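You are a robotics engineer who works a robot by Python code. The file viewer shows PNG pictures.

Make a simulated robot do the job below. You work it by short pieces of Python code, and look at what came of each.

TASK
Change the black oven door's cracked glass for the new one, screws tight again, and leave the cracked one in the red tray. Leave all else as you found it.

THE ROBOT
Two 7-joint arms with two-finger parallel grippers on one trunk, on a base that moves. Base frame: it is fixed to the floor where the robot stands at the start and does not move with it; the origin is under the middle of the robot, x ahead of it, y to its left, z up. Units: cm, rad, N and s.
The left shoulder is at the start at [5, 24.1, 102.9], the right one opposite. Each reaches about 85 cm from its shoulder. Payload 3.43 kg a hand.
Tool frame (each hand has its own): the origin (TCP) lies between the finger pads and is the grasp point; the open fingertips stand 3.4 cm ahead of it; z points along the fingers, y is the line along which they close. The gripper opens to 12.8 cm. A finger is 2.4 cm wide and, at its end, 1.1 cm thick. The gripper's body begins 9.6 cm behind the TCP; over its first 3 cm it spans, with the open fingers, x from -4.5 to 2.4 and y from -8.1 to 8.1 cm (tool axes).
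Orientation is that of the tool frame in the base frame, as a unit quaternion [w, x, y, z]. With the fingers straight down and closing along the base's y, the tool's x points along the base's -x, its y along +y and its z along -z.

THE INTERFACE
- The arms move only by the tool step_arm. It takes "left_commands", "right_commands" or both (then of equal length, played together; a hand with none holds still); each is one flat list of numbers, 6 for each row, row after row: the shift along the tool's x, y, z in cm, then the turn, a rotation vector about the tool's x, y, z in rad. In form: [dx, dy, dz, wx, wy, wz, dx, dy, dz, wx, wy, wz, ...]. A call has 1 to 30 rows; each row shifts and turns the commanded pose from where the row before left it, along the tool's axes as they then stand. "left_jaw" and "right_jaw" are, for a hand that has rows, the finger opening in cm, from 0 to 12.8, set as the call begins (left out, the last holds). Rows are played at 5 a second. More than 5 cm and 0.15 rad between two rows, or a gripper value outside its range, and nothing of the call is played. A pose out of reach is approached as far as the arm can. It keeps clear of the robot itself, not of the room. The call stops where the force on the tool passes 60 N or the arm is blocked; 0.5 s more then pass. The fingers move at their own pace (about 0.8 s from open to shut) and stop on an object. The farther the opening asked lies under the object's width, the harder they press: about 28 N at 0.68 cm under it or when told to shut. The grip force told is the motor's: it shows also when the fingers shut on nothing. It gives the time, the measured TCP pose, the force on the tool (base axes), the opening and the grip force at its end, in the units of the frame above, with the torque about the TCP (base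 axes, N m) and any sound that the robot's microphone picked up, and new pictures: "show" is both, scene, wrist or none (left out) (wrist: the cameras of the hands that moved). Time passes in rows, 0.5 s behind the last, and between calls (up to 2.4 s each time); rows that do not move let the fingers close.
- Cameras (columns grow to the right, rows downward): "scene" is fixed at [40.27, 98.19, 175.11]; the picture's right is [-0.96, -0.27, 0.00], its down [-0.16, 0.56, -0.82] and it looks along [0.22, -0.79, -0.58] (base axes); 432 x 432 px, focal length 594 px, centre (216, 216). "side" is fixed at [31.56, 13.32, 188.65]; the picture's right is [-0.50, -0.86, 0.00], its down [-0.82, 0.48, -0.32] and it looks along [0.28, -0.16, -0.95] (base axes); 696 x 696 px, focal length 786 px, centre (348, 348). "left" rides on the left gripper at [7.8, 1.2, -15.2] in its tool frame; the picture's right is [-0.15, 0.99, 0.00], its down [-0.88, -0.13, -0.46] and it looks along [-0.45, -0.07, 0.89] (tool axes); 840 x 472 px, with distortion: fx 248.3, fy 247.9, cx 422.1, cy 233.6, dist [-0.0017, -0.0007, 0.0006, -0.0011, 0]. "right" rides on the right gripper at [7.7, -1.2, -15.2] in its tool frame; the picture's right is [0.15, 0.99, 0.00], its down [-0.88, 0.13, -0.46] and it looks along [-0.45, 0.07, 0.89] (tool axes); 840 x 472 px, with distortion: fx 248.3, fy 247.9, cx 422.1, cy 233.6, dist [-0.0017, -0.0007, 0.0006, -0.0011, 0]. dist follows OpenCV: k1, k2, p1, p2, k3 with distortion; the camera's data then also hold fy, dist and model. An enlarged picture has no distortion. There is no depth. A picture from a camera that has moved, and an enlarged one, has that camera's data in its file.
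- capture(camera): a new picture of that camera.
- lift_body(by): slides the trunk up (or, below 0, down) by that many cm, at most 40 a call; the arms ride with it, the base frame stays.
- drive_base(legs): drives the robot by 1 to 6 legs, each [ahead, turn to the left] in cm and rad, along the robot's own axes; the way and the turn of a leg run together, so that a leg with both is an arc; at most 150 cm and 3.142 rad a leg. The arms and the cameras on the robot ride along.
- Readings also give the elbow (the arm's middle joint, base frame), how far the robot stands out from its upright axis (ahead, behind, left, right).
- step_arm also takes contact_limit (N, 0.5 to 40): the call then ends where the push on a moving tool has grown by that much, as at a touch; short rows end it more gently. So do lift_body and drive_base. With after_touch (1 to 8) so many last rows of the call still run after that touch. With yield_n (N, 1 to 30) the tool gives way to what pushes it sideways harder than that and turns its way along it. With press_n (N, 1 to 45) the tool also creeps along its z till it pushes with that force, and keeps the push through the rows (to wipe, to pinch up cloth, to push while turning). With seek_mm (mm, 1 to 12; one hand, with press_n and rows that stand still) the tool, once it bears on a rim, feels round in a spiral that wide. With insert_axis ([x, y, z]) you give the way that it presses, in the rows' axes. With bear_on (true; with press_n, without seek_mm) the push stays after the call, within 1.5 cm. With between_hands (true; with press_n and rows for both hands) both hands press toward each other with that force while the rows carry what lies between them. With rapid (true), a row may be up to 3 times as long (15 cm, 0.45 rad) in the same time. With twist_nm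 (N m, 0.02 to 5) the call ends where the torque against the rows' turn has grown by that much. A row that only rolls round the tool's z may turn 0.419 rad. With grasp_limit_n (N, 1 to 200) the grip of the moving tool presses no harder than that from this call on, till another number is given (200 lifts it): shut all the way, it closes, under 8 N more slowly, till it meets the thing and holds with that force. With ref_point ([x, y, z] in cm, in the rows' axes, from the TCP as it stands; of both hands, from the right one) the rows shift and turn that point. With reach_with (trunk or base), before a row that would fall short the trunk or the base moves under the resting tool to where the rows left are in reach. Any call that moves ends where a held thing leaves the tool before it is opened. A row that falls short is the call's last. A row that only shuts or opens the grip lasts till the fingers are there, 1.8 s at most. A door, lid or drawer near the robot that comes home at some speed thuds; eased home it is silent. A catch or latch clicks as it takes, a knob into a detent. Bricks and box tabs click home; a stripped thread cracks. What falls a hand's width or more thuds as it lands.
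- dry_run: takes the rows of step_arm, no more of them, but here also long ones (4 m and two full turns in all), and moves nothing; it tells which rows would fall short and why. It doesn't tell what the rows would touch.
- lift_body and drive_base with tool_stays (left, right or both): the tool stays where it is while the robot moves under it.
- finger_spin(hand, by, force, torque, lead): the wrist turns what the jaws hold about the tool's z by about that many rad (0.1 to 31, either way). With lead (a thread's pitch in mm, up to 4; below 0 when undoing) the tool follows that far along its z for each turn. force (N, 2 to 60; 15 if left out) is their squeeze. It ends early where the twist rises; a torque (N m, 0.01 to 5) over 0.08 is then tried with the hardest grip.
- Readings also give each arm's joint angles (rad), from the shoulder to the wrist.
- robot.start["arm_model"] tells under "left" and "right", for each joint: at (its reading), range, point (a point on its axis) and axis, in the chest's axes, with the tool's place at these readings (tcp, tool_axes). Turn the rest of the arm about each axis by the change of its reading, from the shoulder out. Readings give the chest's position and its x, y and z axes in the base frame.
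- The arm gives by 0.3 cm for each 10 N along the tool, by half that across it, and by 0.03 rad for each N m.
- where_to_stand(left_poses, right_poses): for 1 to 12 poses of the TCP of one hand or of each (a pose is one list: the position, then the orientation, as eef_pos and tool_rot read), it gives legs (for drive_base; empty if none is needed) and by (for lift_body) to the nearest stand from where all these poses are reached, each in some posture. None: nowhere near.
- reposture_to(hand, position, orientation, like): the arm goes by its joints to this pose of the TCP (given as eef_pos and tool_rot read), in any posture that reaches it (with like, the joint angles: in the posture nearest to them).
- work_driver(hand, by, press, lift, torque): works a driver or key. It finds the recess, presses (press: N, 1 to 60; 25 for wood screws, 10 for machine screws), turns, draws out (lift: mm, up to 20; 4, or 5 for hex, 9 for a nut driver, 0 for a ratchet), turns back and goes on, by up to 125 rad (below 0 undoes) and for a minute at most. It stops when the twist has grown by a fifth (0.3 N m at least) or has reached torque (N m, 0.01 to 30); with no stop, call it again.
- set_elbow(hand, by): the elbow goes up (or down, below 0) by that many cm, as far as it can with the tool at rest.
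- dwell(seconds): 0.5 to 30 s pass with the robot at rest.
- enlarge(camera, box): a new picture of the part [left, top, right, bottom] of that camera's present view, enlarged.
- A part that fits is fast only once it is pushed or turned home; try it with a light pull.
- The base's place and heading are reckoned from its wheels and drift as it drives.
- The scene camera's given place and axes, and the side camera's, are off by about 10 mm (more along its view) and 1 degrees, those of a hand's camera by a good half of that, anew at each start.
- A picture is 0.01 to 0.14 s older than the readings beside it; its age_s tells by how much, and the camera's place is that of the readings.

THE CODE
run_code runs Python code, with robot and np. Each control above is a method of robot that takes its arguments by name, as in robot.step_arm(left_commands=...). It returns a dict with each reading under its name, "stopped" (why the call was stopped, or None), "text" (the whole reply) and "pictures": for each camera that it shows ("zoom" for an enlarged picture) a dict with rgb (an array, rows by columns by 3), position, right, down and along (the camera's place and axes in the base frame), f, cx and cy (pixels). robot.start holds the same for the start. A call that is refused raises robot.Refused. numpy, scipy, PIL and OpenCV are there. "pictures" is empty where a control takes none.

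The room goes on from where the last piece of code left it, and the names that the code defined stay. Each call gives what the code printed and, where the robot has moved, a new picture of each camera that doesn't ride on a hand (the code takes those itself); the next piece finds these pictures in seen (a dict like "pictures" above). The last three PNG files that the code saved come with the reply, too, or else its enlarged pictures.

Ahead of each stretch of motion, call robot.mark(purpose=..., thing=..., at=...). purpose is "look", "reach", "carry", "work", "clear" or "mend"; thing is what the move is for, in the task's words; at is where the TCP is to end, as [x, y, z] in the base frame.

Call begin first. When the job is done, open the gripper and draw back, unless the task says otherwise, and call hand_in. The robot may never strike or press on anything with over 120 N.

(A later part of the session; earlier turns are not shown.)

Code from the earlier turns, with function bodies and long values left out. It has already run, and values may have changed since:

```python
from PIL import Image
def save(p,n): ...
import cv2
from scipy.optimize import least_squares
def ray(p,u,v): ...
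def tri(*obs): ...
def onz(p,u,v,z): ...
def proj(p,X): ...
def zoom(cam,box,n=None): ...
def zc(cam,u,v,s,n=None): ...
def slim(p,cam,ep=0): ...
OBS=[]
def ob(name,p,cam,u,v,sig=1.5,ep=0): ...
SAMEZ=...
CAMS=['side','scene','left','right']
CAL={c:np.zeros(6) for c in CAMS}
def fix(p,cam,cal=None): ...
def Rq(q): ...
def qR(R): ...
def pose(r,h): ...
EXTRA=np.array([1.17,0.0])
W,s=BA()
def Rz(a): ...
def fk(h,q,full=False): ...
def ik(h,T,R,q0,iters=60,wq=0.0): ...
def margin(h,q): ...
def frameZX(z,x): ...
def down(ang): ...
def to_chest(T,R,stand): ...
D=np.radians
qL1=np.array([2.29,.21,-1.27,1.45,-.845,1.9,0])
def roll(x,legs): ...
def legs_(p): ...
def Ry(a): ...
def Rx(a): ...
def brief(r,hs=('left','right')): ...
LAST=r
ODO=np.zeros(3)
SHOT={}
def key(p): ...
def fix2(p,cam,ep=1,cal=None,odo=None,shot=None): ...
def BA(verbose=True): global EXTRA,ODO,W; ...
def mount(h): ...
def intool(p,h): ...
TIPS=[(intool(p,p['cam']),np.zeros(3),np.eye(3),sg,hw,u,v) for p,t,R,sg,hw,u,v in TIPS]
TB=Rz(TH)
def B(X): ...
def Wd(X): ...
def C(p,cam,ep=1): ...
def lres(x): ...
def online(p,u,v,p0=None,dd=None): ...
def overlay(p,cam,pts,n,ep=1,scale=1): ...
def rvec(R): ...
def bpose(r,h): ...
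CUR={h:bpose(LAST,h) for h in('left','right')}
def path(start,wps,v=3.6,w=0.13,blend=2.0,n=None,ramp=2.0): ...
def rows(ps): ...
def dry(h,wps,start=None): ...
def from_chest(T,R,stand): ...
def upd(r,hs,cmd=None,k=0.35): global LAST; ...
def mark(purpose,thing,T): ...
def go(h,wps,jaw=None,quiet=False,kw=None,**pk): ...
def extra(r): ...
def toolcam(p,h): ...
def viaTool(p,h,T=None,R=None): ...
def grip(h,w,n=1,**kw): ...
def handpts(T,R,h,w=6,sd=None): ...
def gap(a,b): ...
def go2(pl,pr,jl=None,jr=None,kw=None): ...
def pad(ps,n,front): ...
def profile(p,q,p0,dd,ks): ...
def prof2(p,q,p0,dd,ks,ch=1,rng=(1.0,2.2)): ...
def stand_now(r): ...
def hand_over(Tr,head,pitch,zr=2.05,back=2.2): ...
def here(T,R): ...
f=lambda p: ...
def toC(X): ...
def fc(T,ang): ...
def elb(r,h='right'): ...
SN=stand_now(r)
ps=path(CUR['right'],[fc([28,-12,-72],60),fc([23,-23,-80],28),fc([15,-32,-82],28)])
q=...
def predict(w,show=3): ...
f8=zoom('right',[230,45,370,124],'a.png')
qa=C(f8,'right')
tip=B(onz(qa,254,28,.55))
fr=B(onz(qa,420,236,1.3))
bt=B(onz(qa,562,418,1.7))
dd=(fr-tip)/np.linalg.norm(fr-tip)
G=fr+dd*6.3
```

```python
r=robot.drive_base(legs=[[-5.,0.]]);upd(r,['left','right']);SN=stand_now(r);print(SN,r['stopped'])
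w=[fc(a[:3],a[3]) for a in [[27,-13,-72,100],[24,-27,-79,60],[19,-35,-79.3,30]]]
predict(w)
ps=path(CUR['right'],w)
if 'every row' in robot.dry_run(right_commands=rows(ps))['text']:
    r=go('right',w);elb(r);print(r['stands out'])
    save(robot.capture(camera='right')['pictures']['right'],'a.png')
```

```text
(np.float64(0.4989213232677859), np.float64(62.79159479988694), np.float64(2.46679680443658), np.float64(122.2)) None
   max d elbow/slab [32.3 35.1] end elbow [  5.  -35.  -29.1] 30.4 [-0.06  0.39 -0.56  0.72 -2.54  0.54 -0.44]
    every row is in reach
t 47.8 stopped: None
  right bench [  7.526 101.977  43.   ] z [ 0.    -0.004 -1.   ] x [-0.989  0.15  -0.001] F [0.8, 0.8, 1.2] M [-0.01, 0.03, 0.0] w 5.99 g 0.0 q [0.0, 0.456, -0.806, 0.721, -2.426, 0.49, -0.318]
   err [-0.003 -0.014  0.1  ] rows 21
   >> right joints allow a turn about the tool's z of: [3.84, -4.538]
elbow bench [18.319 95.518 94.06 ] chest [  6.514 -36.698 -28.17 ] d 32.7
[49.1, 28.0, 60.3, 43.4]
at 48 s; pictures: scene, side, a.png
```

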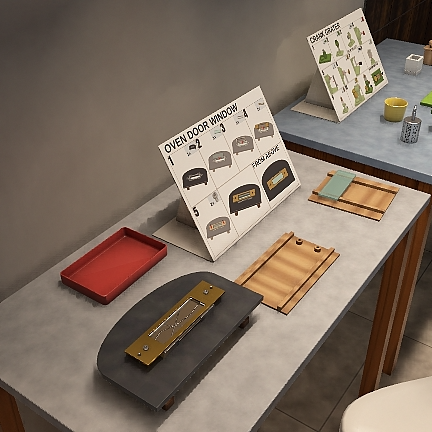

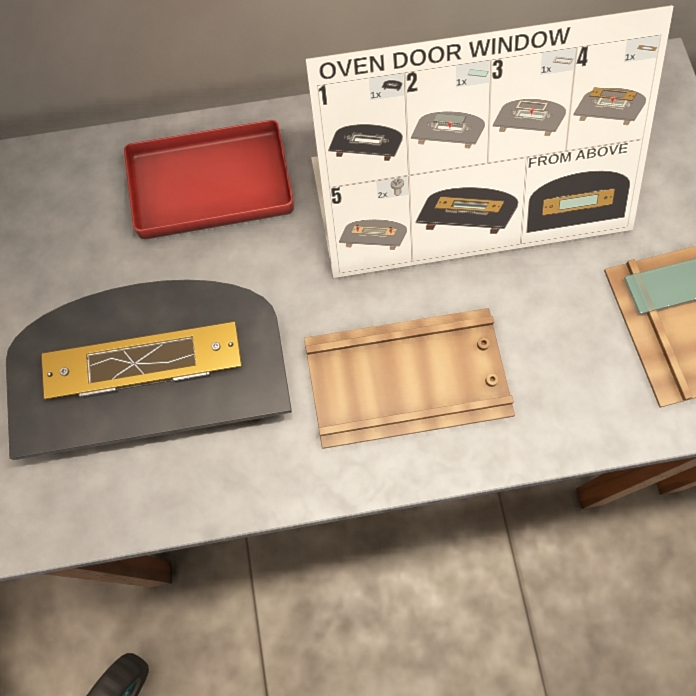

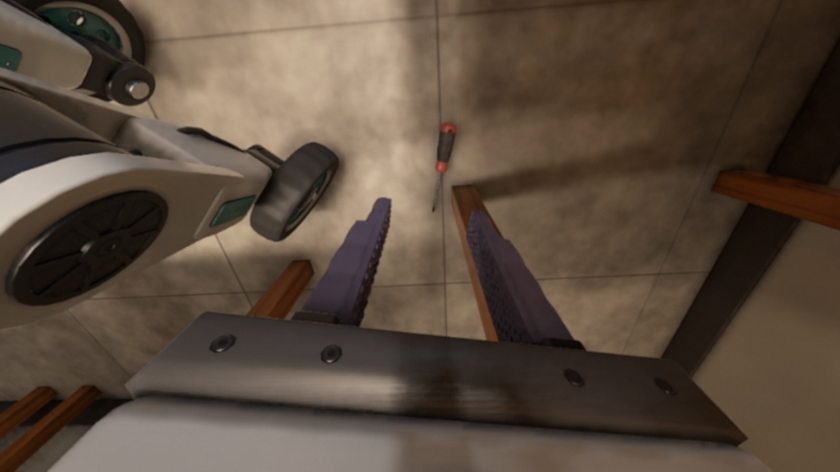

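```python
r=robot.lift_body(by=-31);upd(r,['left','right']);SN=stand_now(r);brief(r,['right']);extra(r);elb(r);print(SN,r['trunk travel left (down, up)'],r['stands out'])
R7=robot.capture(camera='right')['pictures']['right'];save(R7,'a.png');f9=zoom('right',[330,50,660,236],'b.png')
```

```text
t 51.9 stopped: None
  right bench [  7.516 101.888  11.91 ] z [ 0.003 -0.006 -1.   ] x [-0.989  0.148 -0.003] F [-0.3, 0.3, -0.4] M [-0.02, -0.02, -0.01] w 5.99 g 0.1 q [-0.003, 0.443, -0.778, 0.71, -2.435, 0.492, -0.34]
elbow bench [18.175 94.93  62.93 ] chest [  6.294 -36.17  -28.43 ] d 32.1
(np.float64(0.4906477818815373), np.float64(62.75650137439255), np.float64(2.4667454326843345), np.float64(91.36)) [-8.3, 31.8] [49.1, 28.0, 60.3, 43.1]
at 52 s; pictures: scene, side, a.png, b.png
```

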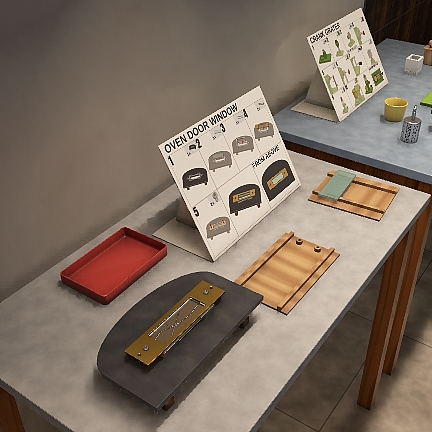

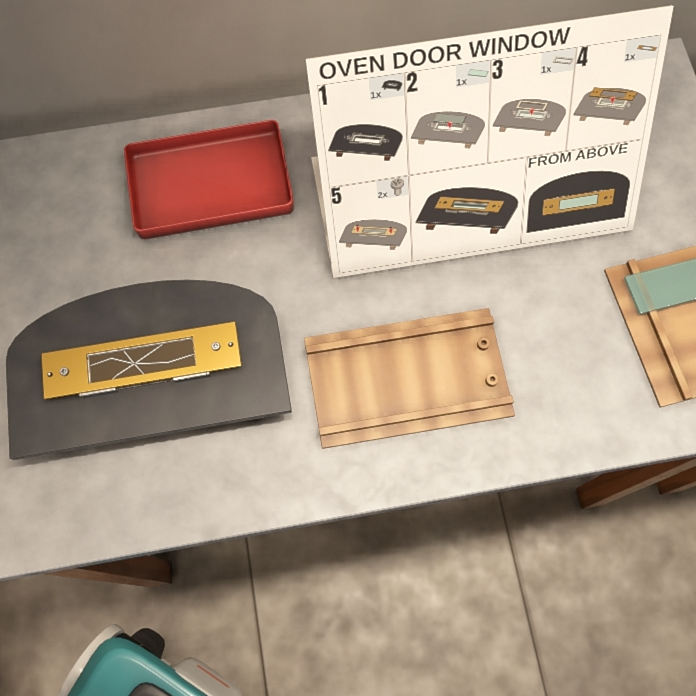

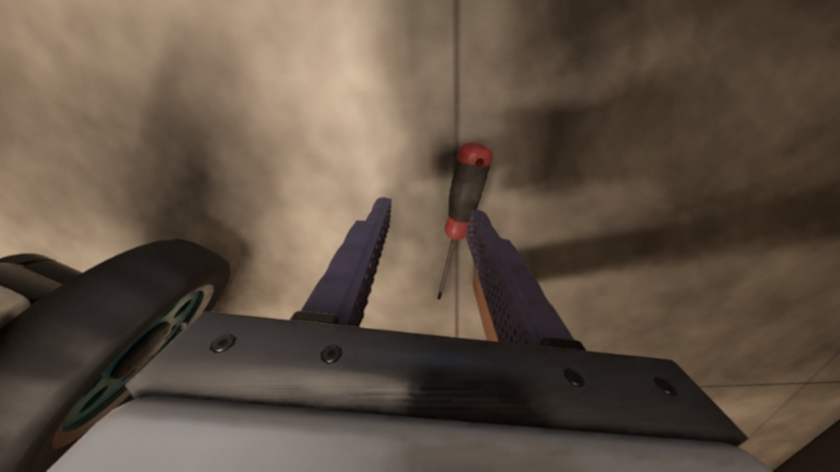

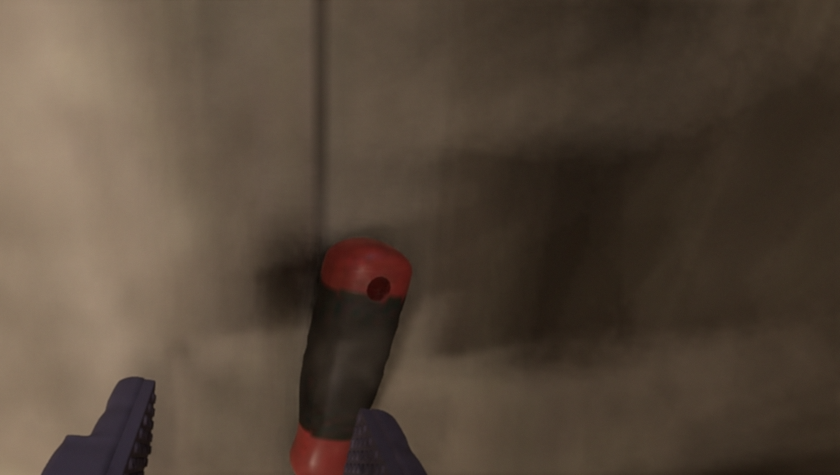

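```python
f10=zoom('right',[310,135,610,305],'a.png');Image.fromarray(np.clip(f10['rgb']*2.2,0,255).astype('uint8')).save('a.png')
q=viaTool(f9,'right');q2=viaTool(R7,'right')
bt=onz(q,371,239,1.85);tp=onz(q2,438.5,298.5,.45);fr=onz(q2,455.5,239,1.35);print(bt,fr,tp,np.linalg.norm(tp-bt))
dd=(tp-bt)/np.linalg.norm(tp-bt);print(dd,np.degrees(np.arctan2(-dd[1],-dd[0])),bt+4.4*dd)
print(prof2(f10,viaTool(f10,'right'),bt,dd,np.arange(1.5,6.1,.5),ch=0).T)
```

```text
[  2.908 106.26    1.85 ] [ 13.315 104.872   1.35 ] [ 22.971 103.156   0.45 ] 20.350013507977838
[ 0.986 -0.153 -0.069] 171.2039287987808 [  7.246 105.589   1.547]
[[ 1.5    2.     2.5    3.     3.5    4.     4.5    5.     5.5    6.   ]
 [ 2.68   3.09   3.43   3.34   3.28   3.32   3.23   3.31   3.24   3.18 ]
 [-0.21   0.245  0.035  0.13   0.12   0.12   0.135  0.125  0.12   0.12 ]]
at 52 s; pictures: a.png
```

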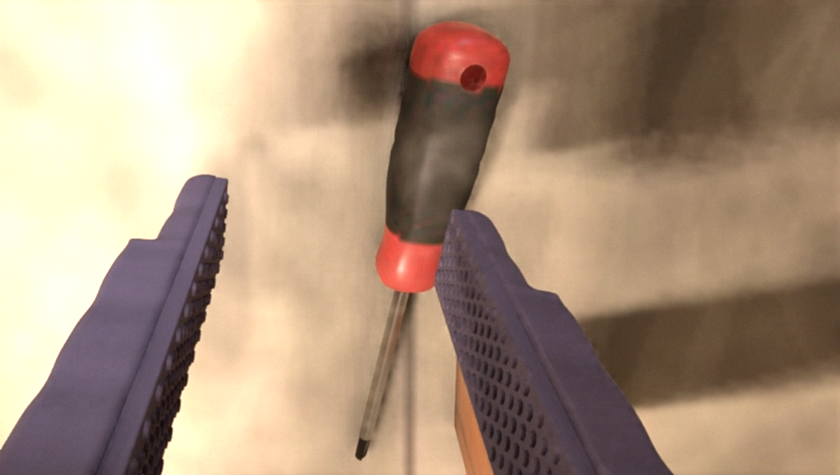

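```python
dd=np.array([.988,-.150,-.055]);dd/=np.linalg.norm(dd)
RF=frameZX(np.cross(np.cross(dd,[0,0,-1]),dd),-dd);TF=np.array([7.25,105.5,1.62])-2.05*RF[:,2];print(TF,RF[:,2])
mark('mend','screwdriver',TF)
r=go('right',[(TF+[0,0,8.0],RF)],v=2);elb(r)
r=robot.lift_body(by=-8.0,contact_limit=5);upd(r,['left','right']);brief(r,['right']);extra(r);print(r['trunk travel left (down, up)'])
f11=zoom('right',[290,130,570,300]);Image.fromarray(np.clip(f11['rgb']*2.5,0,255).astype('uint8')).save('a.png')
for z in(1.8,2.05,2.3): print(z,prof2(f11,toolcam(f11,'right'),np.array([4.4,0,z]),np.array([-1.,0,0]),np.arange(1.5,4.6,.5),ch=0).T[1:])
```

```text
[  7.361 105.483   3.667] [-0.054  0.008 -0.998]
t 53.1 stopped: None
  right bench [  7.37  105.547  11.72 ] z [-0.049  0.011 -0.999] x [-0.988  0.148  0.05 ] F [0.1, 0.3, 0.1] M [0.0, 0.03, 0.01] w 5.99 g 0.0 q [0.056, 0.447, -0.782, 0.585, -2.187, 0.414, -0.6]
   err [0.009 0.064 0.053] rows 4
   >> right joints allow a turn about the tool's z of: [4.189, -2.618]
elbow bench [16.947 96.191 62.66 ] chest [  7.925 -36.424 -28.37 ] d 33.4
t 58.6 stopped: None
  right bench [  7.347 105.411   3.67 ] z [-0.048  0.013 -0.999] x [-0.987  0.15   0.049] F [0.4, -1.0, 0.2] M [-0.03, 0.01, -0.02] w 5.99 g 0.0 q [0.059, 0.438, -0.768, 0.567, -2.182, 0.41, -0.623]
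[-0.3, 39.8]
1.8 [[ 2.49   3.23   3.2    3.22   3.19   3.2    3.33 ]
 [-0.025  0.335  0.31   0.33   0.315  0.32   0.375]]
2.05 [[ 2.49   3.28   3.24   3.28   3.23   3.27   3.35 ]
 [-0.025  0.36   0.34   0.36   0.345  0.335  0.405]]
2.3 [[3.22  3.33  3.28  3.34  3.29  3.31  3.38 ]
 [0.34  0.395 0.38  0.39  0.375 0.365 0.44 ]]
at 59 s; pictures: scene, side, a.png
```

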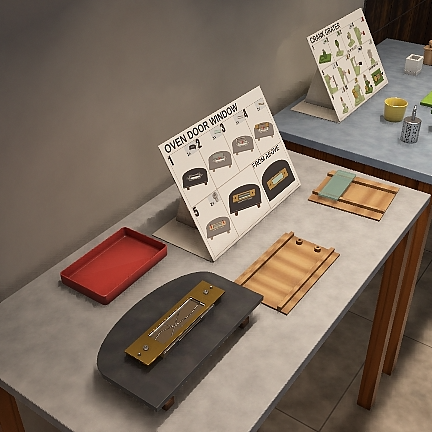

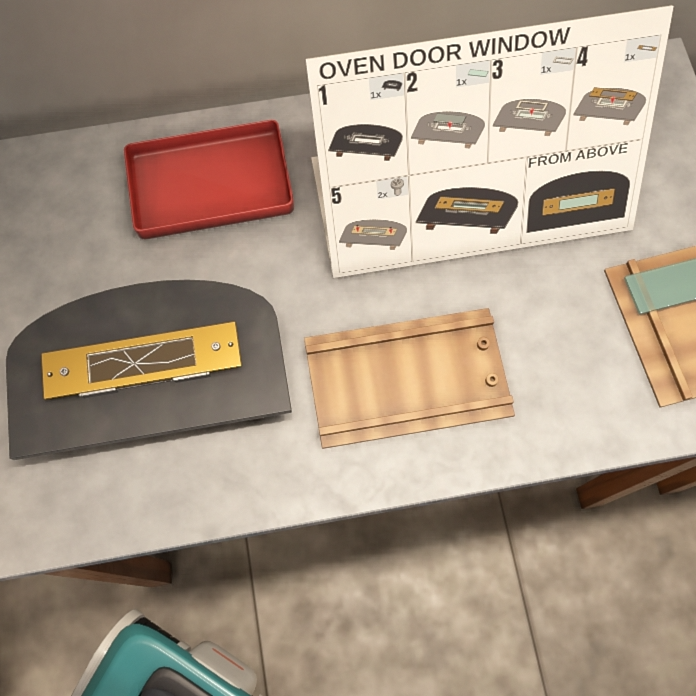

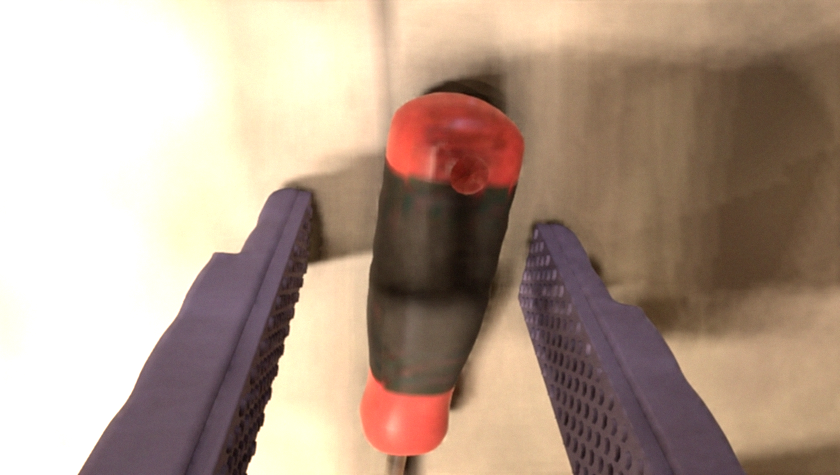

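```python
r=grip('right',0,grasp_limit_n=20)
def look(h,box,n,gain=1):
    p=zoom(h,box);Image.fromarray(np.clip(p['rgb']*float(gain),0,255).astype('uint8')).save(n);return p
g1=look('right',[290,130,570,300],'a.png',2.5)
r=go('right',[(CUR['right'][0]+[0,0,2.5],None)],v=.6)
g2=look('right',[290,130,570,300],'b.png',2.5)
for g in(g1,g2): print(prof2(g,toolcam(g,'right'),np.array([4.4,0,1.95]),np.array([-1.,0,0]),np.arange(1.5,3.1,.5),ch=0).T[1:])
```

```text
t 60.8 stopped: None
  right bench [  7.38  105.465   3.77 ] z [-0.05   0.013 -0.999] x [-0.988  0.148  0.051] F [0.2, 0.3, -0.2] M [0.03, 0.01, 0.02] w 3.34 g 17.6 q [0.059, 0.44, -0.768, 0.569, -2.183, 0.41, -0.62]
   >> right joints allow a turn about the tool's z of: [4.189, -2.618]
t 62.4 stopped: None
  right bench [  7.211 105.488   6.29 ] z [-0.054  0.015 -0.998] x [-0.987  0.148  0.055] F [0.7, 0.2, -1.3] M [0.02, 0.03, 0.0] w 3.34 g 18.2 q [-0.028, 0.548, -0.759, 0.84, -2.358, 0.499, -0.379]
   err [-0.141  0.069  0.105] rows 7
   >> right joints allow a turn about the tool's z of: [4.014, -4.363]
[[ 3.26   3.26   3.18   3.33 ]
 [-0.12  -0.08  -0.07  -0.045]]
[[ 2.72  3.26  3.76  3.28]
 [ 0.17 -0.08  0.22 -0.03]]
at 62 s; pictures: scene, side, a.png, b.png
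```

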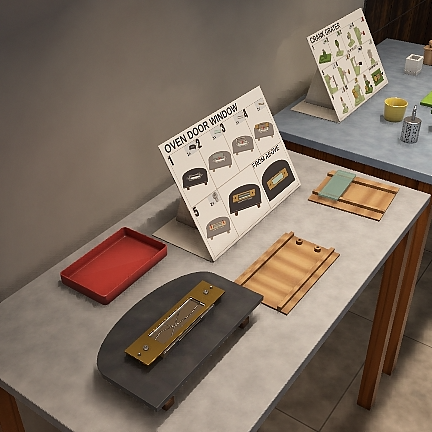

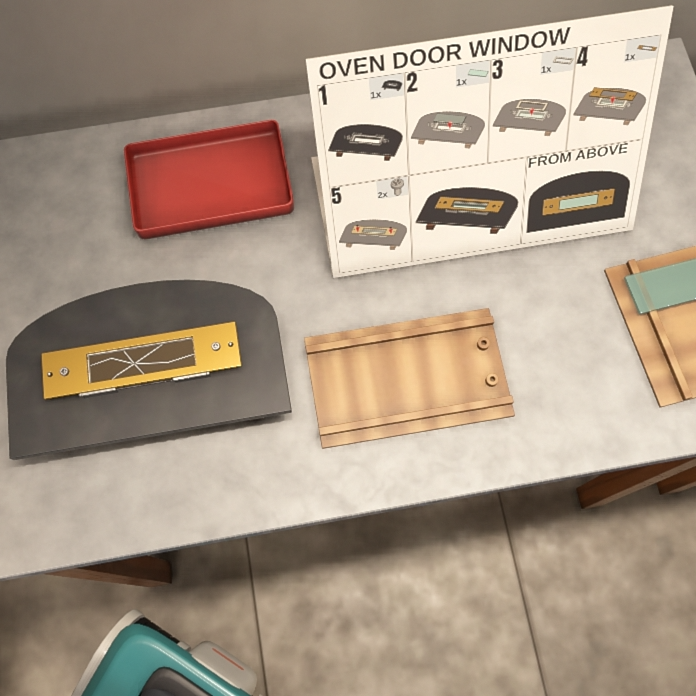

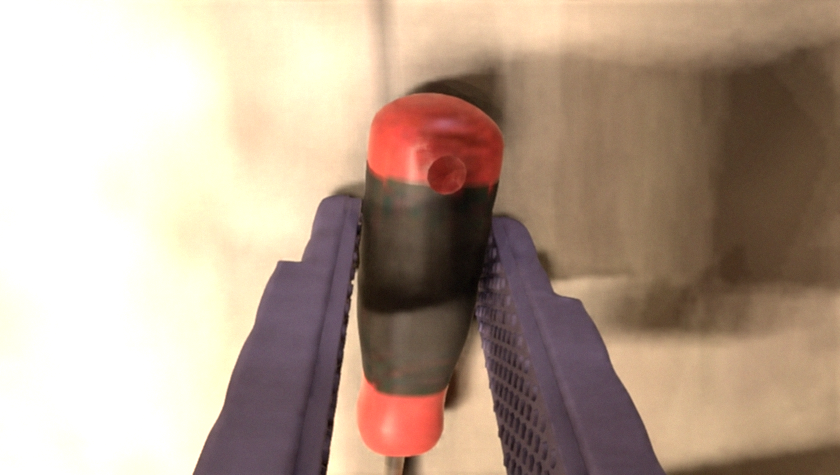

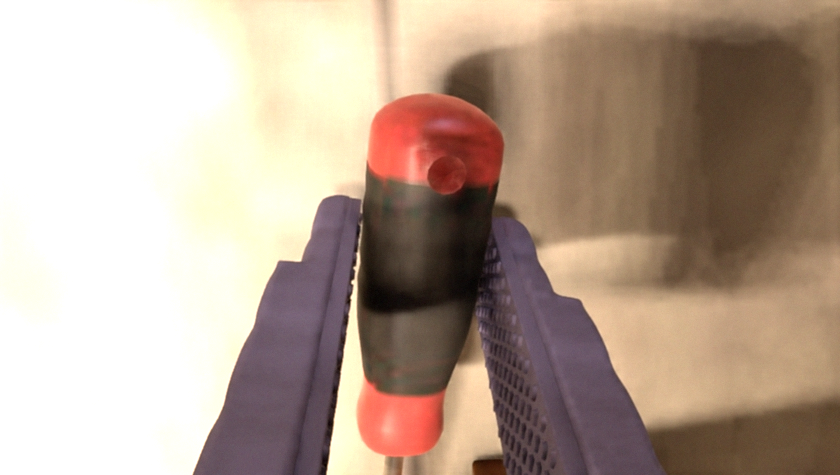

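```python
mark('mend','screwdriver',[6,101,45])
SN=stand_now(LAST);w=[(np.array([6.3,101.3,5.2]),CUR['right'][1])]
print(robot.dry_run(right_commands=rows(path(CUR['right'],w,v=1.5)))['text'])
r=go('right',w,v=1.5);elb(r)
if B(r['right_elbow'])[1]<96.2 and not r['stopped']:
    r=robot.lift_body(by=38.8);upd(r,['left','right']);SN=stand_now(r);brief(r,['right']);extra(r);elb(r);print(SN)
    g3=look('right',[290,130,570,300],'a.png',2)
    w=[fc(a[:3],a[3]) for a in [[25,-26,-78,60],[28,-12,-71,100],[30,-4,-52,135]]];predict(w)
```

```text
every row is in reach
t 63.8 stopped: None
  right bench [  6.291 101.283   5.18 ] z [-0.054  0.015 -0.998] x [-0.987  0.148  0.055] F [-0.4, 0.2, 0.0] M [0.01, 0.04, -0.03] w 3.34 g 18.0 q [-0.073, 0.489, -0.75, 0.869, -2.532, 0.496, -0.23]
   err [-0.009 -0.017 -0.02 ] rows 5
   >> right joints allow a turn about the tool's z of: [3.84, -4.363]
elbow bench [20.563 94.678 55.19 ] chest [  4.278 -37.376 -28.07 ] d 31.8
t 69.3 stopped: None
  right bench [  6.243 101.297  44.09 ] z [-0.052  0.013 -0.999] x [-0.987  0.15   0.053] F [-0.4, -0.2, -1.1] M [0.03, 0.08, 0.03] w 3.34 g 17.8 q [-0.075, 0.492, -0.752, 0.88, -2.539, 0.499, -0.22]
elbow bench [20.577 95.099 94.12 ] chest [  4.436 -37.774 -27.73 ] d 32.2
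(np.float64(0.44049772342142773), np.float64(62.833863972826464), np.float64(2.4667454326843345), np.float64(121.85))
   max d elbow/slab [37.5 35.5] end elbow [ 19.8 -32.2 -26.1] 37.5 [ 0.5   0.33 -1.3   1.72 -2.58  1.55 -1.1 ]
    every row is in reach
at 69 s; pictures: scene, side, a.png
```

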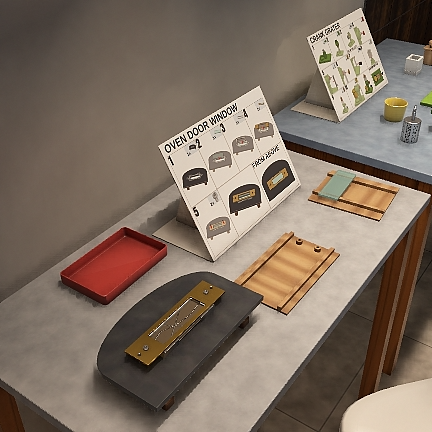

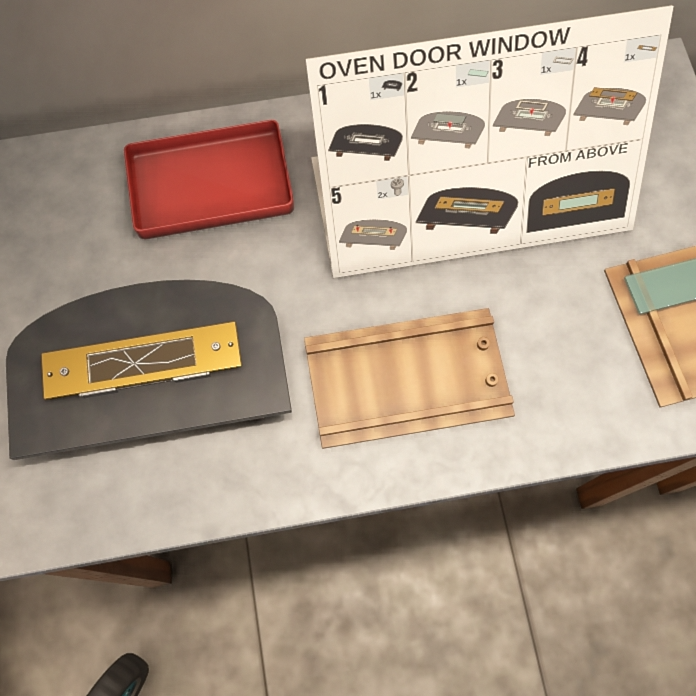

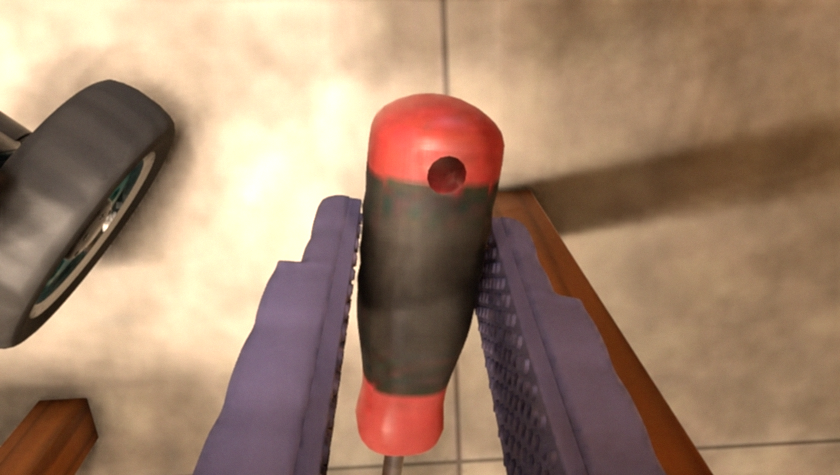

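```python
for c in ([[24,-25,-79.5,40],[27,-11,-73,80],[30,-1,-52,135]],[[24.5,-26,-79.5,50],[27.5,-11,-73,90],[30,-1,-52,135]]):
    w=[fc(a[:3],a[3]) for a in c];predict(w)
    if 'every row' in robot.dry_run(right_commands=rows(path(CUR['right'],w,v=3.0)))['text']:
        mark('mend','screwdriver',w[-1][0]);r=go('right',w,v=3.0);elb(r);break
w=[fc([33,2,-35],135),fc([36,0,-12],125)];predict(w)
```

```text
max d elbow/slab [35.3 35.5] end elbow [ 20.  -29.3 -26.7] 35.3 [ 0.49  0.23 -1.3   1.65 -2.61  1.57 -1.09]
    right hand would fall short: row 4 (row 4: the arm would meet the robot's body; short by 1.0 cm and 0.035 rad; another posture of the arm reaches the last pose; with reac
   max d elbow/slab [35.5 35.5] end elbow [ 20.2 -29.4 -26.6] 35.5 [ 0.5   0.23 -1.31  1.65 -2.6   1.57 -1.08]
    every row is in reach
t 73.4 stopped: None
  right bench [-22.208  82.39   69.9  ] z [-0.006 -0.001 -1.   ] x [ 0.107 -0.994  0.001] F [0.0, -1.0, -0.6] M [-0.03, 0.0, 0.03] w 3.3 g 18.4 q [0.604, 0.26, -1.442, 1.656, -2.512, 1.497, -0.988]
   err [0.151 0.032 0.05 ] rows 19
   >> right joints allow a turn about the tool's z of: [4.363, -2.618]
elbow bench [  1.732 100.343  97.19 ] chest [ 22.421 -30.103 -24.7  ] d 37.5
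   max d elbow/slab [44. 44.] end elbow [ 35.9 -27.7  -0.1] 44.0 [ 1.54  0.17 -1.16  1.8  -1.5   1.97 -0.54]
    every row is in reach
at 73 s; pictures: scene, side
```

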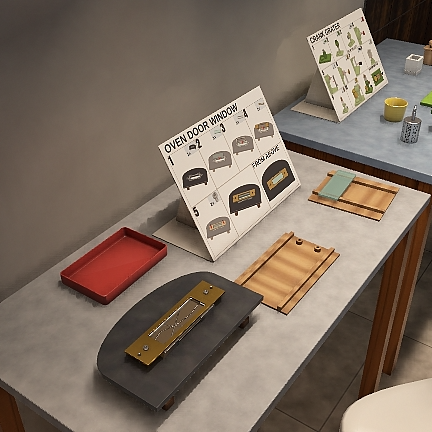

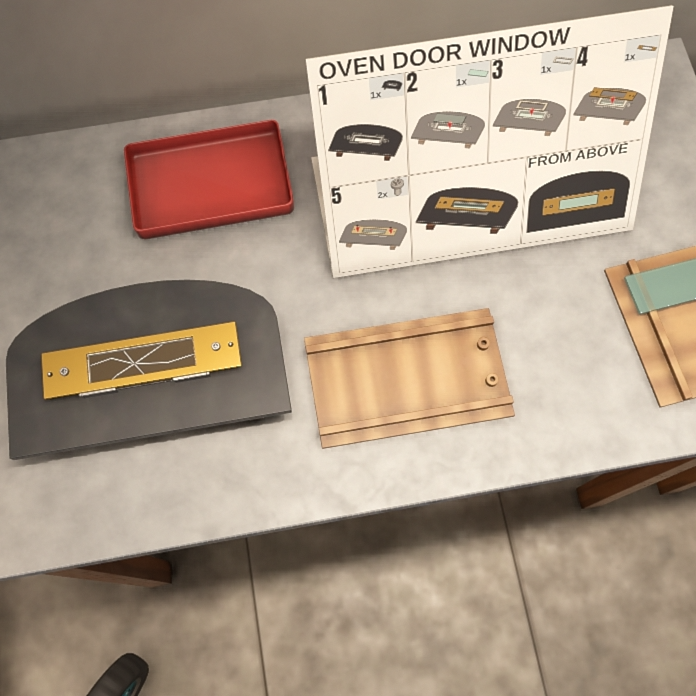

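```python
GOAL=(17.6,34.6,D(14),SN[3])
TR=np.array([60,46,113.]);RR,TL,RL,sv=hand_over(TR,D(-45),D(35),zr=1.95)
def here(T,R): return from_chest(*to_chest(T,R,GOAL),SN)
w=[fc([33,2,-32],135),here(TR,RR)];predict(w)
mark('carry','screwdriver',TR)
r=go('right',w,v=3.4);elb(r)
x0=np.array(stand_now(r)[:3]);goal=np.array(GOAL[:3])
f=lambda p:[[-p[0],goal[2]-x0[2]],[p[1],0]]
sol=least_squares(lambda p:roll(x0,f(p))[-1,:2]-goal[:2],[40,20]);print(f(sol.x),sol.fun)
tr=roll(x0,f(sol.x))
for c in [(-28,13),(-28,-13),(0,-24),(0,24)]: print(c,max(x[0]+c[0]*np.cos(x[2])-c[1]*np.sin(x[2]) for x in tr))
print(tr[:,0].min())
if not r['stopped'] and r['right_width']>3:
    r=robot.drive_base(legs=[[float(a),float(b)] for a,b in f(sol.x)]);upd(r,['left','right']);brief(r);extra(r);SN=stand_now(r);print(SN)
    L8=robot.capture(camera='left')['pictures']['left'];save(L8,'a.png');R8=robot.capture(camera='right')['pictures']['right'];save(R8,'b.png')
```

```text
max d elbow/slab [43.5 43.5] end elbow [ 34.7 -27.9  -8.2] 43.5 [ 1.25  0.16 -0.68  1.42 -1.52  1.97 -0.89]
    every row is in reach
t 77.1 stopped: None
  right bench [-34.311  89.877 113.17 ] z [-0.074 -0.565 -0.821] x [-0.105 -0.815  0.57 ] F [0.2, -0.1, -1.4] M [-0.01, 0.01, 0.01] w 3.3 g 17.8 q [1.386, 0.29, -0.935, 1.412, -1.319, 1.782, -0.927]
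   err [0.026 0.244 0.17 ] rows 16
   >> right joints allow a turn about the tool's z of: [4.014, -2.094]
elbow bench [ -7.138 109.033 117.41 ] chest [ 34.823 -31.269  -4.73 ] d 46.2
[[np.float64(-43.631691405144544), np.float64(-2.2223993374051285)], [np.float64(25.35814366919282), 0]] [-0.  0.]
(-28, 13) 12.730640036153332
(-28, -13) 31.22274207472037
(0, -24) 31.884812724175948
(0, 24) 11.793874505607963
-7.004898428510515
t 84.1 stopped: None
  left bench [ 59.097  64.039 127.19 ] z [ 0.521 -0.633 -0.573] x [-0.77  -0.638  0.005] F [0.2, -0.3, 0.1] M [-0.01, 0.03, -0.03] w 6.52 g 0.0 q [2.569, 1.349, -2.087, 1.836, 2.377, -1.122, 1.023]
  right bench [ 61.458  38.7   112.83 ] z [-0.368  0.44  -0.819] x [-0.522  0.631  0.574] F [0.2, -0.6, -0.5] M [0.05, 0.07, 0.05] w 3.3 g 18.0 q [1.382, 0.291, -0.935, 1.412, -1.319, 1.78, -0.929]
   >> cut short: leg 1
(np.float64(18.002140786405906), np.float64(31.577383157988578), np.float64(0.14948650162924207), np.float64(122.18))
at 84 s; pictures: scene, side, a.png, b.png
```

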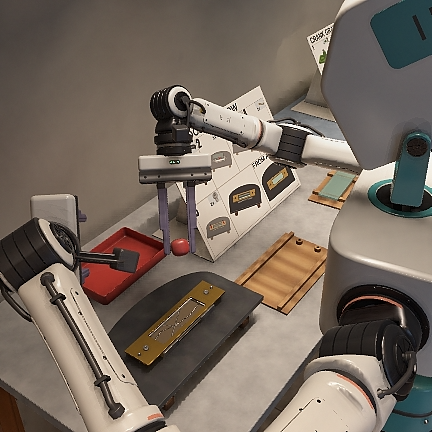

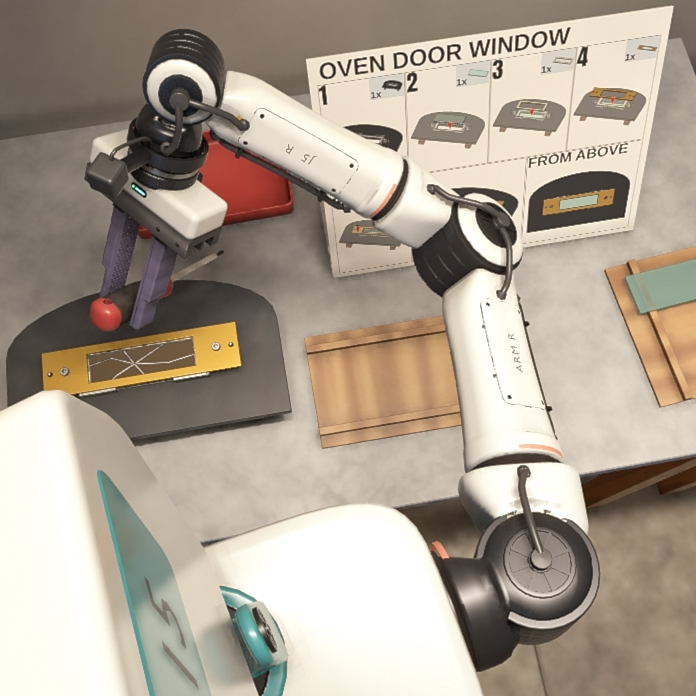

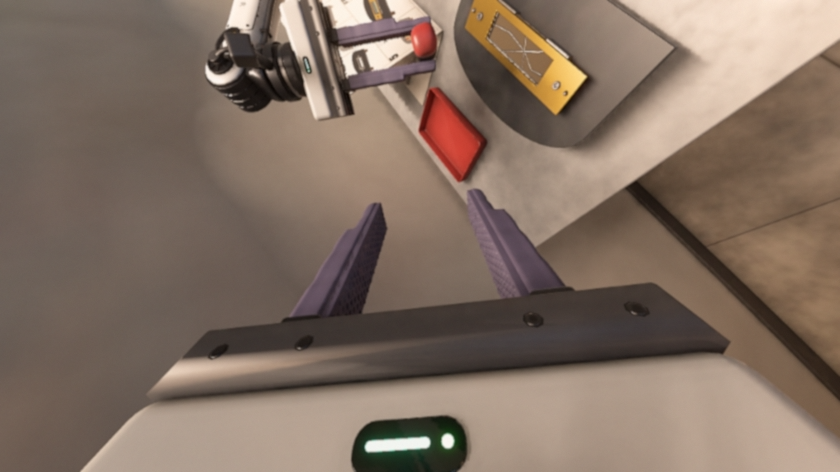

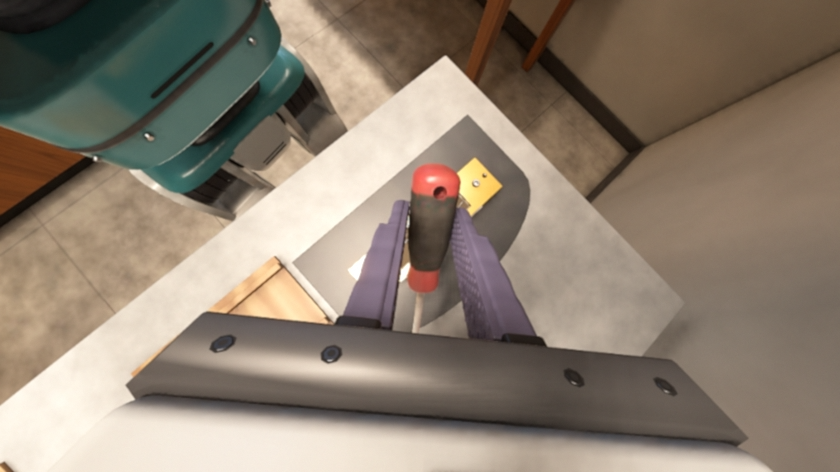

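```python
l8=zoom('left',[440,0,650,130],'a.png');r10=zoom('right',[420,140,560,219],'b.png');r11=zoom('right',[250,225,390,304],'c.png')
print(r['text'])
for p,c,ns in((l8,'left',('scrA','scrB','pinA','fA_far','fA_near')),(r10,'right',('scrA','pinA','fA_far','fA_near')),(r11,'right',('b1NL','doorNR','fB_near'))):
    print([(n,proj(C(p,c),W[n]).round()) for n in ns])
```

```text
t: 84.1
left_eef_pos: [77.73, 39.39, 127.19]
left_tool_rot: [0.075, -0.149, 0.874, -0.456]
left_ft_force: [0.2, -0.3, 0.1]
left_moment: [-0.01, 0.03, -0.03]
left_width: 6.52
left_grip_force: 0.0
left_joint angles: [2.569, 1.349, -2.087, 1.836, 2.377, -1.122, 1.023]
left_elbow: [48.82, 73.83, 128.81]
right_eef_pos: [71.1, 14.82, 112.83]
right_tool_rot: [-0.246, 0.552, 0.777, 0.173]
right_ft_force: [0.2, -0.6, -0.5]
right_moment: [0.05, 0.07, 0.05]
right_width: 3.3
right_grip_force: 18.0
right_joint angles: [1.382, 0.291, -0.935, 1.412, -1.319, 1.78, -0.929]
right_elbow: [55.01, -14.47, 117.37]
trunk travel left (down, up): [-39.3, 0.8]
robot x, y, heading: [27.61, 22.9, -0.206]
stands out: [56.7, 28.0, 60.3, 38.8]
chest position: [27.89, 23.31, 122.18]
chest axes: [[0.9786, -0.2055, -0.0023], [0.2055, 0.9787, 0.0], [0.0023, -0.0005, 1.0]]
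cut short: leg 1
[('scrA', array([509., 299.])), ('scrB', array([213.,  48.])), ('pinA', array([544., 328.])), ('fA_far', array([508., 411.])), ('fA_near', array([633., 260.]))]
[('scrA', array([337., 179.])), ('pinA', array([390., 130.])), ('fA_far', array([493., 200.])), ('fA_near', array([326.,  31.]))]
[('b1NL', array([158., 134.])), ('doorNR', array([269., 161.])), ('fB_near', array([597., 197.]))]
at 84 s; pictures: a.png, b.png, c.png
```

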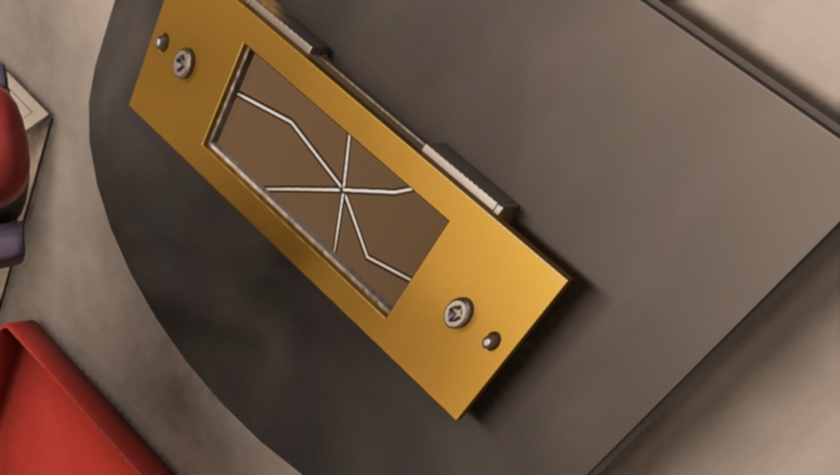

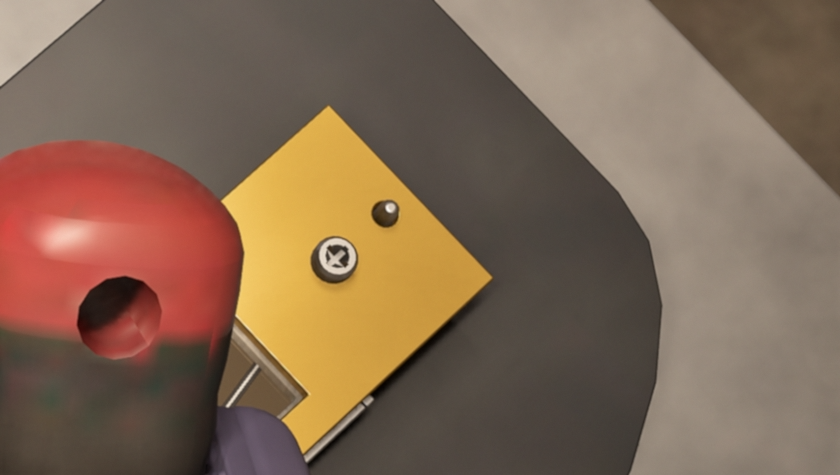

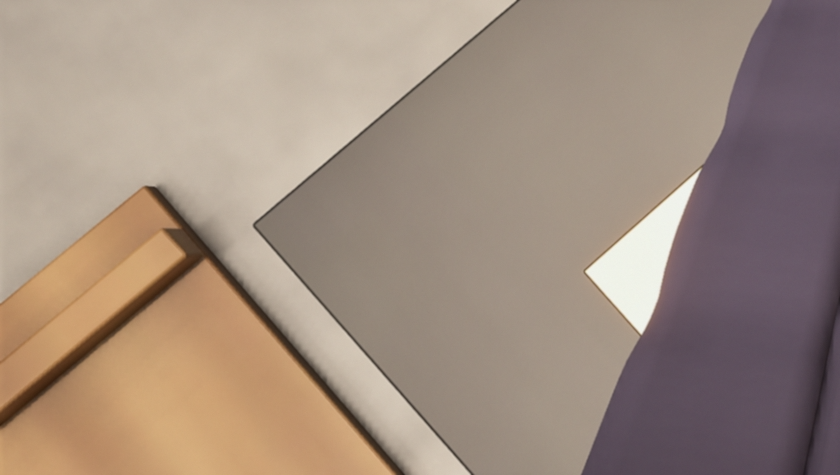

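```python
for n,l in {
'scrA':[(l8,'left',456,314),(r10,'right',336,257)],'scrB':[(l8,'left',181,64)],
'pinA':[(l8,'left',487,343),(r10,'right',390,208)],'pinB':[(l8,'left',159,43)],
'fA_far':[(l8,'left',456,419),(r10,'right',492,278)],'fA_near':[(l8,'left',568,280),(r10,'right',329,106)],
'fB_far':[(l8,'left',129,104)],'fB_near':[(r11,'right',585,271)],'crack':[(l8,'left',343,189)],
'b1NL':[(r11,'right',146,187)],'doorNR':[(r11,'right',254,226)]}.items():
    for p,c,u,v in l: ob(n,p,c,u,v,1.5,ep=2)
ODO=np.r_[ODO,0,0,0];EP=2;CC=np.array([28,26,0.])
def fix2(p,cam,ep=2,cal=None,odo=None,shot=None):
    q=fix(p,cam,cal);odo=ODO if odo is None else odo
    if shot is not None:
        M=cv2.Rodrigues(shot[:3])[0];piv=q['position']+17*q['along']
        for k in('right','down','along'): q[k]=M@q[k]
        q['position']=piv+M@(q['position']-piv)+shot[3:]
    o=odo[:3] if (ep==0 or cam in('side','scene')) else (odo[3*(ep-1):3*ep] if ep>=2 else None)
    if o is not None:
        M=cv2.Rodrigues(np.array([0,0,o[2]]))[0]
        for k in('right','down','along'): q[k]=M@q[k]
        q['position']=CC+M@(q['position']-CC)+[o[0],o[1],0]
    return q
def BA(verbose=True,thr=2.5):
    global EXTRA,ODO,W
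    names=sorted({o[0] for o in OBS});keys=sorted({key(o[1]) for o in OBS if o[1]['cam'] in('left','right')})
    X0=np.array([W[n] if n in W else tri(*[(fix2(o[1],o[1]['cam'],o[1]['ep']),o[2],o[3]) for o in OBS if o[0]==n])[0] for n in names])
    nk=len(keys);G={};a0=26+len(ODO)
    for i,o in enumerate(OBS): G.setdefault(key(o[1]),[]).append(i)
    idx=np.array([names.index(o[0]) for o in OBS]);F=np.array([o[1]['f'] for o in OBS]);C_=np.array([[o[1]['cx'],o[1]['cy']] for o in OBS]);UV=np.array([[o[2],o[3]] for o in OBS]);SG=np.array([o[4] for o in OBS])
    def res(x):
        cal={c:x[6*i:6*i+6] for i,c in enumerate(CAMS)};ex=x[24:26];odo=x[26:a0];sh=dict(zip(keys,x[a0:a0+6*nk].reshape(-1,6)));XX=x[a0+6*nk:].reshape(-1,3);X=dict(zip(names,XX))
        rr=np.zeros((len(OBS),2))
        for k,ii in G.items():
            p=OBS[ii[0]][1];q=fix2(p,p['cam'],p['ep'],cal,odo,sh.get(k));d=(XX[idx[ii]]-q['position'])@np.array([q['right'],q['down'],q['along']]).T
            rr[ii]=(C_[ii]+F[ii,None]*d[:,:2]/d[:,2:]-UV[ii])/SG[ii,None]
        r=list(rr.ravel())
        for p,t,R,sg,hw,u,v in TIPS: r+=list((proj(fix(p,p['cam'],cal),t+R@np.array([sg[0]*ex[0],sg[1]*(hw+ex[1]),3.4]))-[u,v])/3)
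        r+=[(ex[0]-1.17)/.1,ex[1]/.2]+list(odo/np.tile([3,3,.05],len(odo)//3))
        for k in keys: r+=list(sh[k]/[.002,.002,.002,.08,.08,.08])
        for c in CAMS:
            k=1 if c in('side','scene') else .55
            r+=list(cal[c][:3]/(.012*k))+list(cal[c][3:]/(np.array([.7,.7,1.2])*k))
        for g in SAMEZ:
            for n in g[1:]: r.append((X[n][2]-X[g[0]][2])/.03)
        return np.array(r)
    s=least_squares(res,np.r_[np.concatenate([CAL[c] for c in CAMS]),EXTRA,ODO,np.concatenate([SHOT.get(k,np.zeros(6)) for k in keys]),X0.ravel()],loss='soft_l1',x_scale='jac',max_nfev=40)
    for i,c in enumerate(CAMS): CAL[c]=s.x[6*i:6*i+6]
    EXTRA=s.x[24:26];ODO=s.x[26:a0];SHOT.update(zip(keys,s.x[a0:a0+6*nk].reshape(-1,6)))
    W.update(zip(names,s.x[a0+6*nk:].reshape(-1,3)))
    if verbose:
        for c in CAMS: print(c,np.degrees(CAL[c][:3]),CAL[c][3:])
        print('odo',ODO,'extra',EXTRA)
        for i,o in enumerate(OBS):
            r=s.fun[2*i:2*i+2]*o[4]
            if np.abs(r).max()>thr: print('  res',o[0],o[1]['cam'],o[1]['ep'],r)
    return s
ODO[3:]=[0,-1,-.02]
s=BA()
def C(p,cam,ep=None):
    ep=EP if ep is None else ep;q=slim(p,cam,ep);return fix2(q,cam,ep,shot=SHOT.get(key(q)))
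def rep2w(t,R):
    o=ODO[3*(EP-1):3*EP];M=Rz(o[2]);return CC+M@(np.array(t,float)-CC)+[o[0],o[1],0],M@R
def w2rep(t):
    o=ODO[3*(EP-1):3*EP];return Rz(o[2]).T@(np.array(t,float)-[o[0],o[1],0]-CC)+CC
def bpose(r,h):
    t,R=rep2w(*pose(r,h));return B(t),TB.T@R
def stand_now(r):
    t,R=rep2w(r['chest position'],np.array(r['chest axes']).T);t=B(t);R=TB.T@R;return (t[0],t[1],np.arctan2(R[1,0],R[0,0]),t[2])
def mark(purpose,thing,T): robot.mark(purpose=purpose,thing=thing,at=[round(float(x),1) for x in w2rep(Wd(T))])
def brief(r,hs=('left','right')):
    print('t',r.get('t'),'stopped:',r.get('stopped'))
    for h in hs:
        T,R=bpose(r,h);print(' ',h,T,'z',R[:,2],'x',R[:,0],'F',r[h+'_ft_force'],'M',r[h+'_moment'],'w',r[h+'_width'],'g',r[h+'_grip_force'],'q',r[h+'_joint angles'])
def elb(r,h='right'): print('elbow',B(rep2w(r[h+'_elbow'],np.eye(3))[0]))
upd(LAST,['left','right']);SN=stand_now(LAST);print(SN,np.degrees(SN[2]));brief(LAST)
for n in('scrA','scrB','fA_near','sockN','gFL'): print(n,B(W[n]))
tests={'scrA':([58.65,53,99],down(D(90)),'right'),'scrA hi':([58.65,53,108],down(D(90)),'right'),'glass':([59,-28,93],down(D(95)),'right'),
'board':([54.5,18,93],down(0),'right'),'board2':([54.5,8,93],down(D(180)),'right'),'sock':([50.4,.8,93],down(D(90)),'right'),'tray':([85.5,32,92],Ry(D(-7))@down(D(90)),'right'),'tray0':([85.5,32,92],down(D(90)),'right'),'drvA':([58.65,53,114],down(D(225)),'left'),'drvB':([58.65,34.6,114],down(D(225)),'left')}
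for stand in [SN,(SN[0],SN[1],SN[2]+D(6),SN[3])]:
    for n,(T,R,h) in tests.items():
        q,e=ik(h,*to_chest(T,R,stand),qL1);p=fk(h,q,True)[2]
        print('  ',n,round(e,2),q.round(2),round(np.linalg.norm(p[5]-p[1]),1))
    print()
```

```text
side [ 0.003 -0.352 -0.648] [-0.055 -0.645  2.235]
scene [ 0.761 -0.685  0.044] [ 0.401 -1.462 -0.616]
left [-0.143 -0.438  0.059] [-0.117  0.292  0.385]
right [-0.169 -0.667  0.291] [-0.325 -0.415  0.788]
odo [-0.28   0.793 -0.016 -0.802  1.031  0.016] extra [1.133 0.099]
  res gNL scene 0 [-0.37   2.914]
  res gFR left 0 [ 3.344 -0.028]
  res gNL right 1 [-3.304  0.543]
(np.float64(16.930772424548852), np.float64(32.277549545180285), np.float64(0.16516290686986546), np.float64(122.18000000000004)) 9.46313749575556
t 84.1 stopped: None
  left [ 57.512  65.38  127.19 ] z [ 0.531 -0.625 -0.573] x [-0.76  -0.65   0.005] F [0.2, -0.3, 0.1] M [-0.01, 0.03, -0.03] w 6.52 g 0.0 q [2.569, 1.349, -2.087, 1.836, 2.377, -1.122, 1.023]
  right [ 60.27   40.081 112.83 ] z [-0.375  0.434 -0.819] x [-0.532  0.623  0.574] F [0.2, -0.6, -0.5] M [0.05, 0.07, 0.05] w 3.3 g 18.0 q [1.382, 0.291, -0.935, 1.412, -1.319, 1.78, -0.929]
scrA [58.631 53.046 95.906]
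scrB [58.646 34.623 95.911]
fA_near [55.752 55.718 95.487]
sockN [50.405  0.801 89.527]
gFL [ 61.103 -19.856  89.936]
   scrA 0.0 [ 1.72 -0.25 -1.77  1.06 -1.32  1.43 -0.12] 54.6
   scrA hi 0.0 [ 1.87 -0.26 -1.67  1.   -1.23  1.58 -0.16] 55.4
   glass 0.0 [ 1.63  1.66 -1.81  1.34 -1.54  1.4  -1.81] 50.2
   board 0.0 [ 1.84  0.89 -2.08  2.23 -1.62  1.23  1.47] 30.5
   board2 0.0 [ 1.24  1.31 -1.42  2.28 -1.75  1.49 -2.01] 29.2
   sock 0.0 [ 1.47  1.64 -1.71  2.37 -1.74  1.4  -0.66] 26.6
   tray 0.69 [ 1.48 -0.07 -1.71  0.3  -1.54  1.33 -1.03] 60.9
   tray0 3.61 [ 1.49 -0.05 -1.78  0.3  -1.41  1.39 -1.06] 60.9
   drvA 0.0 [ 1.75  0.56 -1.32  1.68 -1.37  1.9  -1.35] 43.8
   drvB 0.0 [ 1.84  0.06 -1.41  1.42 -1.32  1.78 -1.12] 49.0

   scrA 0.0 [ 1.73 -0.1  -1.78  1.21 -1.34  1.42 -0.02] 52.4
   scrA hi 0.01 [ 1.87 -0.1  -1.68  1.16 -1.24  1.57 -0.06] 53.2
   glass 0.0 [ 1.79  1.85 -1.89  1.38 -1.61  1.46 -1.84] 49.5
   board 0.0 [ 1.85  1.06 -2.1   2.32 -1.67  1.27  1.52] 28.0
   board2 0.0 [ 1.21  1.5  -1.43  2.36 -1.74  1.44 -2.  ] 27.0
   sock 0.0 [ 1.49  1.84 -1.75  2.44 -1.75  1.39 -0.69] 24.8
   tray 0.0 [ 1.5   0.22 -1.7   0.66 -1.59  1.33 -0.84] 59.0
   tray0 0.78 [ 1.48  0.06 -1.69  0.3  -1.48  1.44 -1.06] 60.9
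   drvA 0.0 [ 1.76  0.41 -1.34  1.56 -1.39  1.88 -1.43] 46.2
   drvB 0.01 [ 1.85 -0.08 -1.41  1.29 -1.33  1.77 -1.21] 51.1
at 84 s; pictures: none, as the robot has not moved
```

```python
mark('carry','screwdriver',[60,45,113])
r=robot.drive_base(legs=[[0.,float(D(6.5))]]);upd(r,['left','right']);extra(r);SN=stand_now(r);print(SN,np.degrees(SN[2]));brief(r)
g4=look('right',[280,150,580,340],'a.png')
L9=robot.capture(camera='left')['pictures']['left'];save(L9,'b.png')
s9=zoom('side',[20,170,220,370],'c.png')
```

```text
(np.float64(16.686976873498704), np.float64(32.2145913901235), np.float64(0.2812267960397732), np.float64(122.18000000000004)) 16.11310849906542
t 85.4 stopped: None
  left [ 53.184  69.702 127.25 ] z [ 0.602 -0.557 -0.572] x [-0.68  -0.733 -0.001] F [-0.7, 0.3, 0.3] M [-0.01, 0.0, -0.01] w 6.52 g 0.1 q [2.567, 1.349, -2.086, 1.838, 2.375, -1.119, 1.025]
  right [ 58.808  45.092 113.04 ] z [-0.419  0.39  -0.82 ] x [-0.603  0.556  0.573] F [-0.6, 0.5, -1.1] M [0.0, 0.04, -0.01] w 3.3 g 17.6 q [1.384, 0.291, -0.935, 1.414, -1.319, 1.778, -0.927]
at 85 s; pictures: scene, side, a.png, b.png, c.png
```

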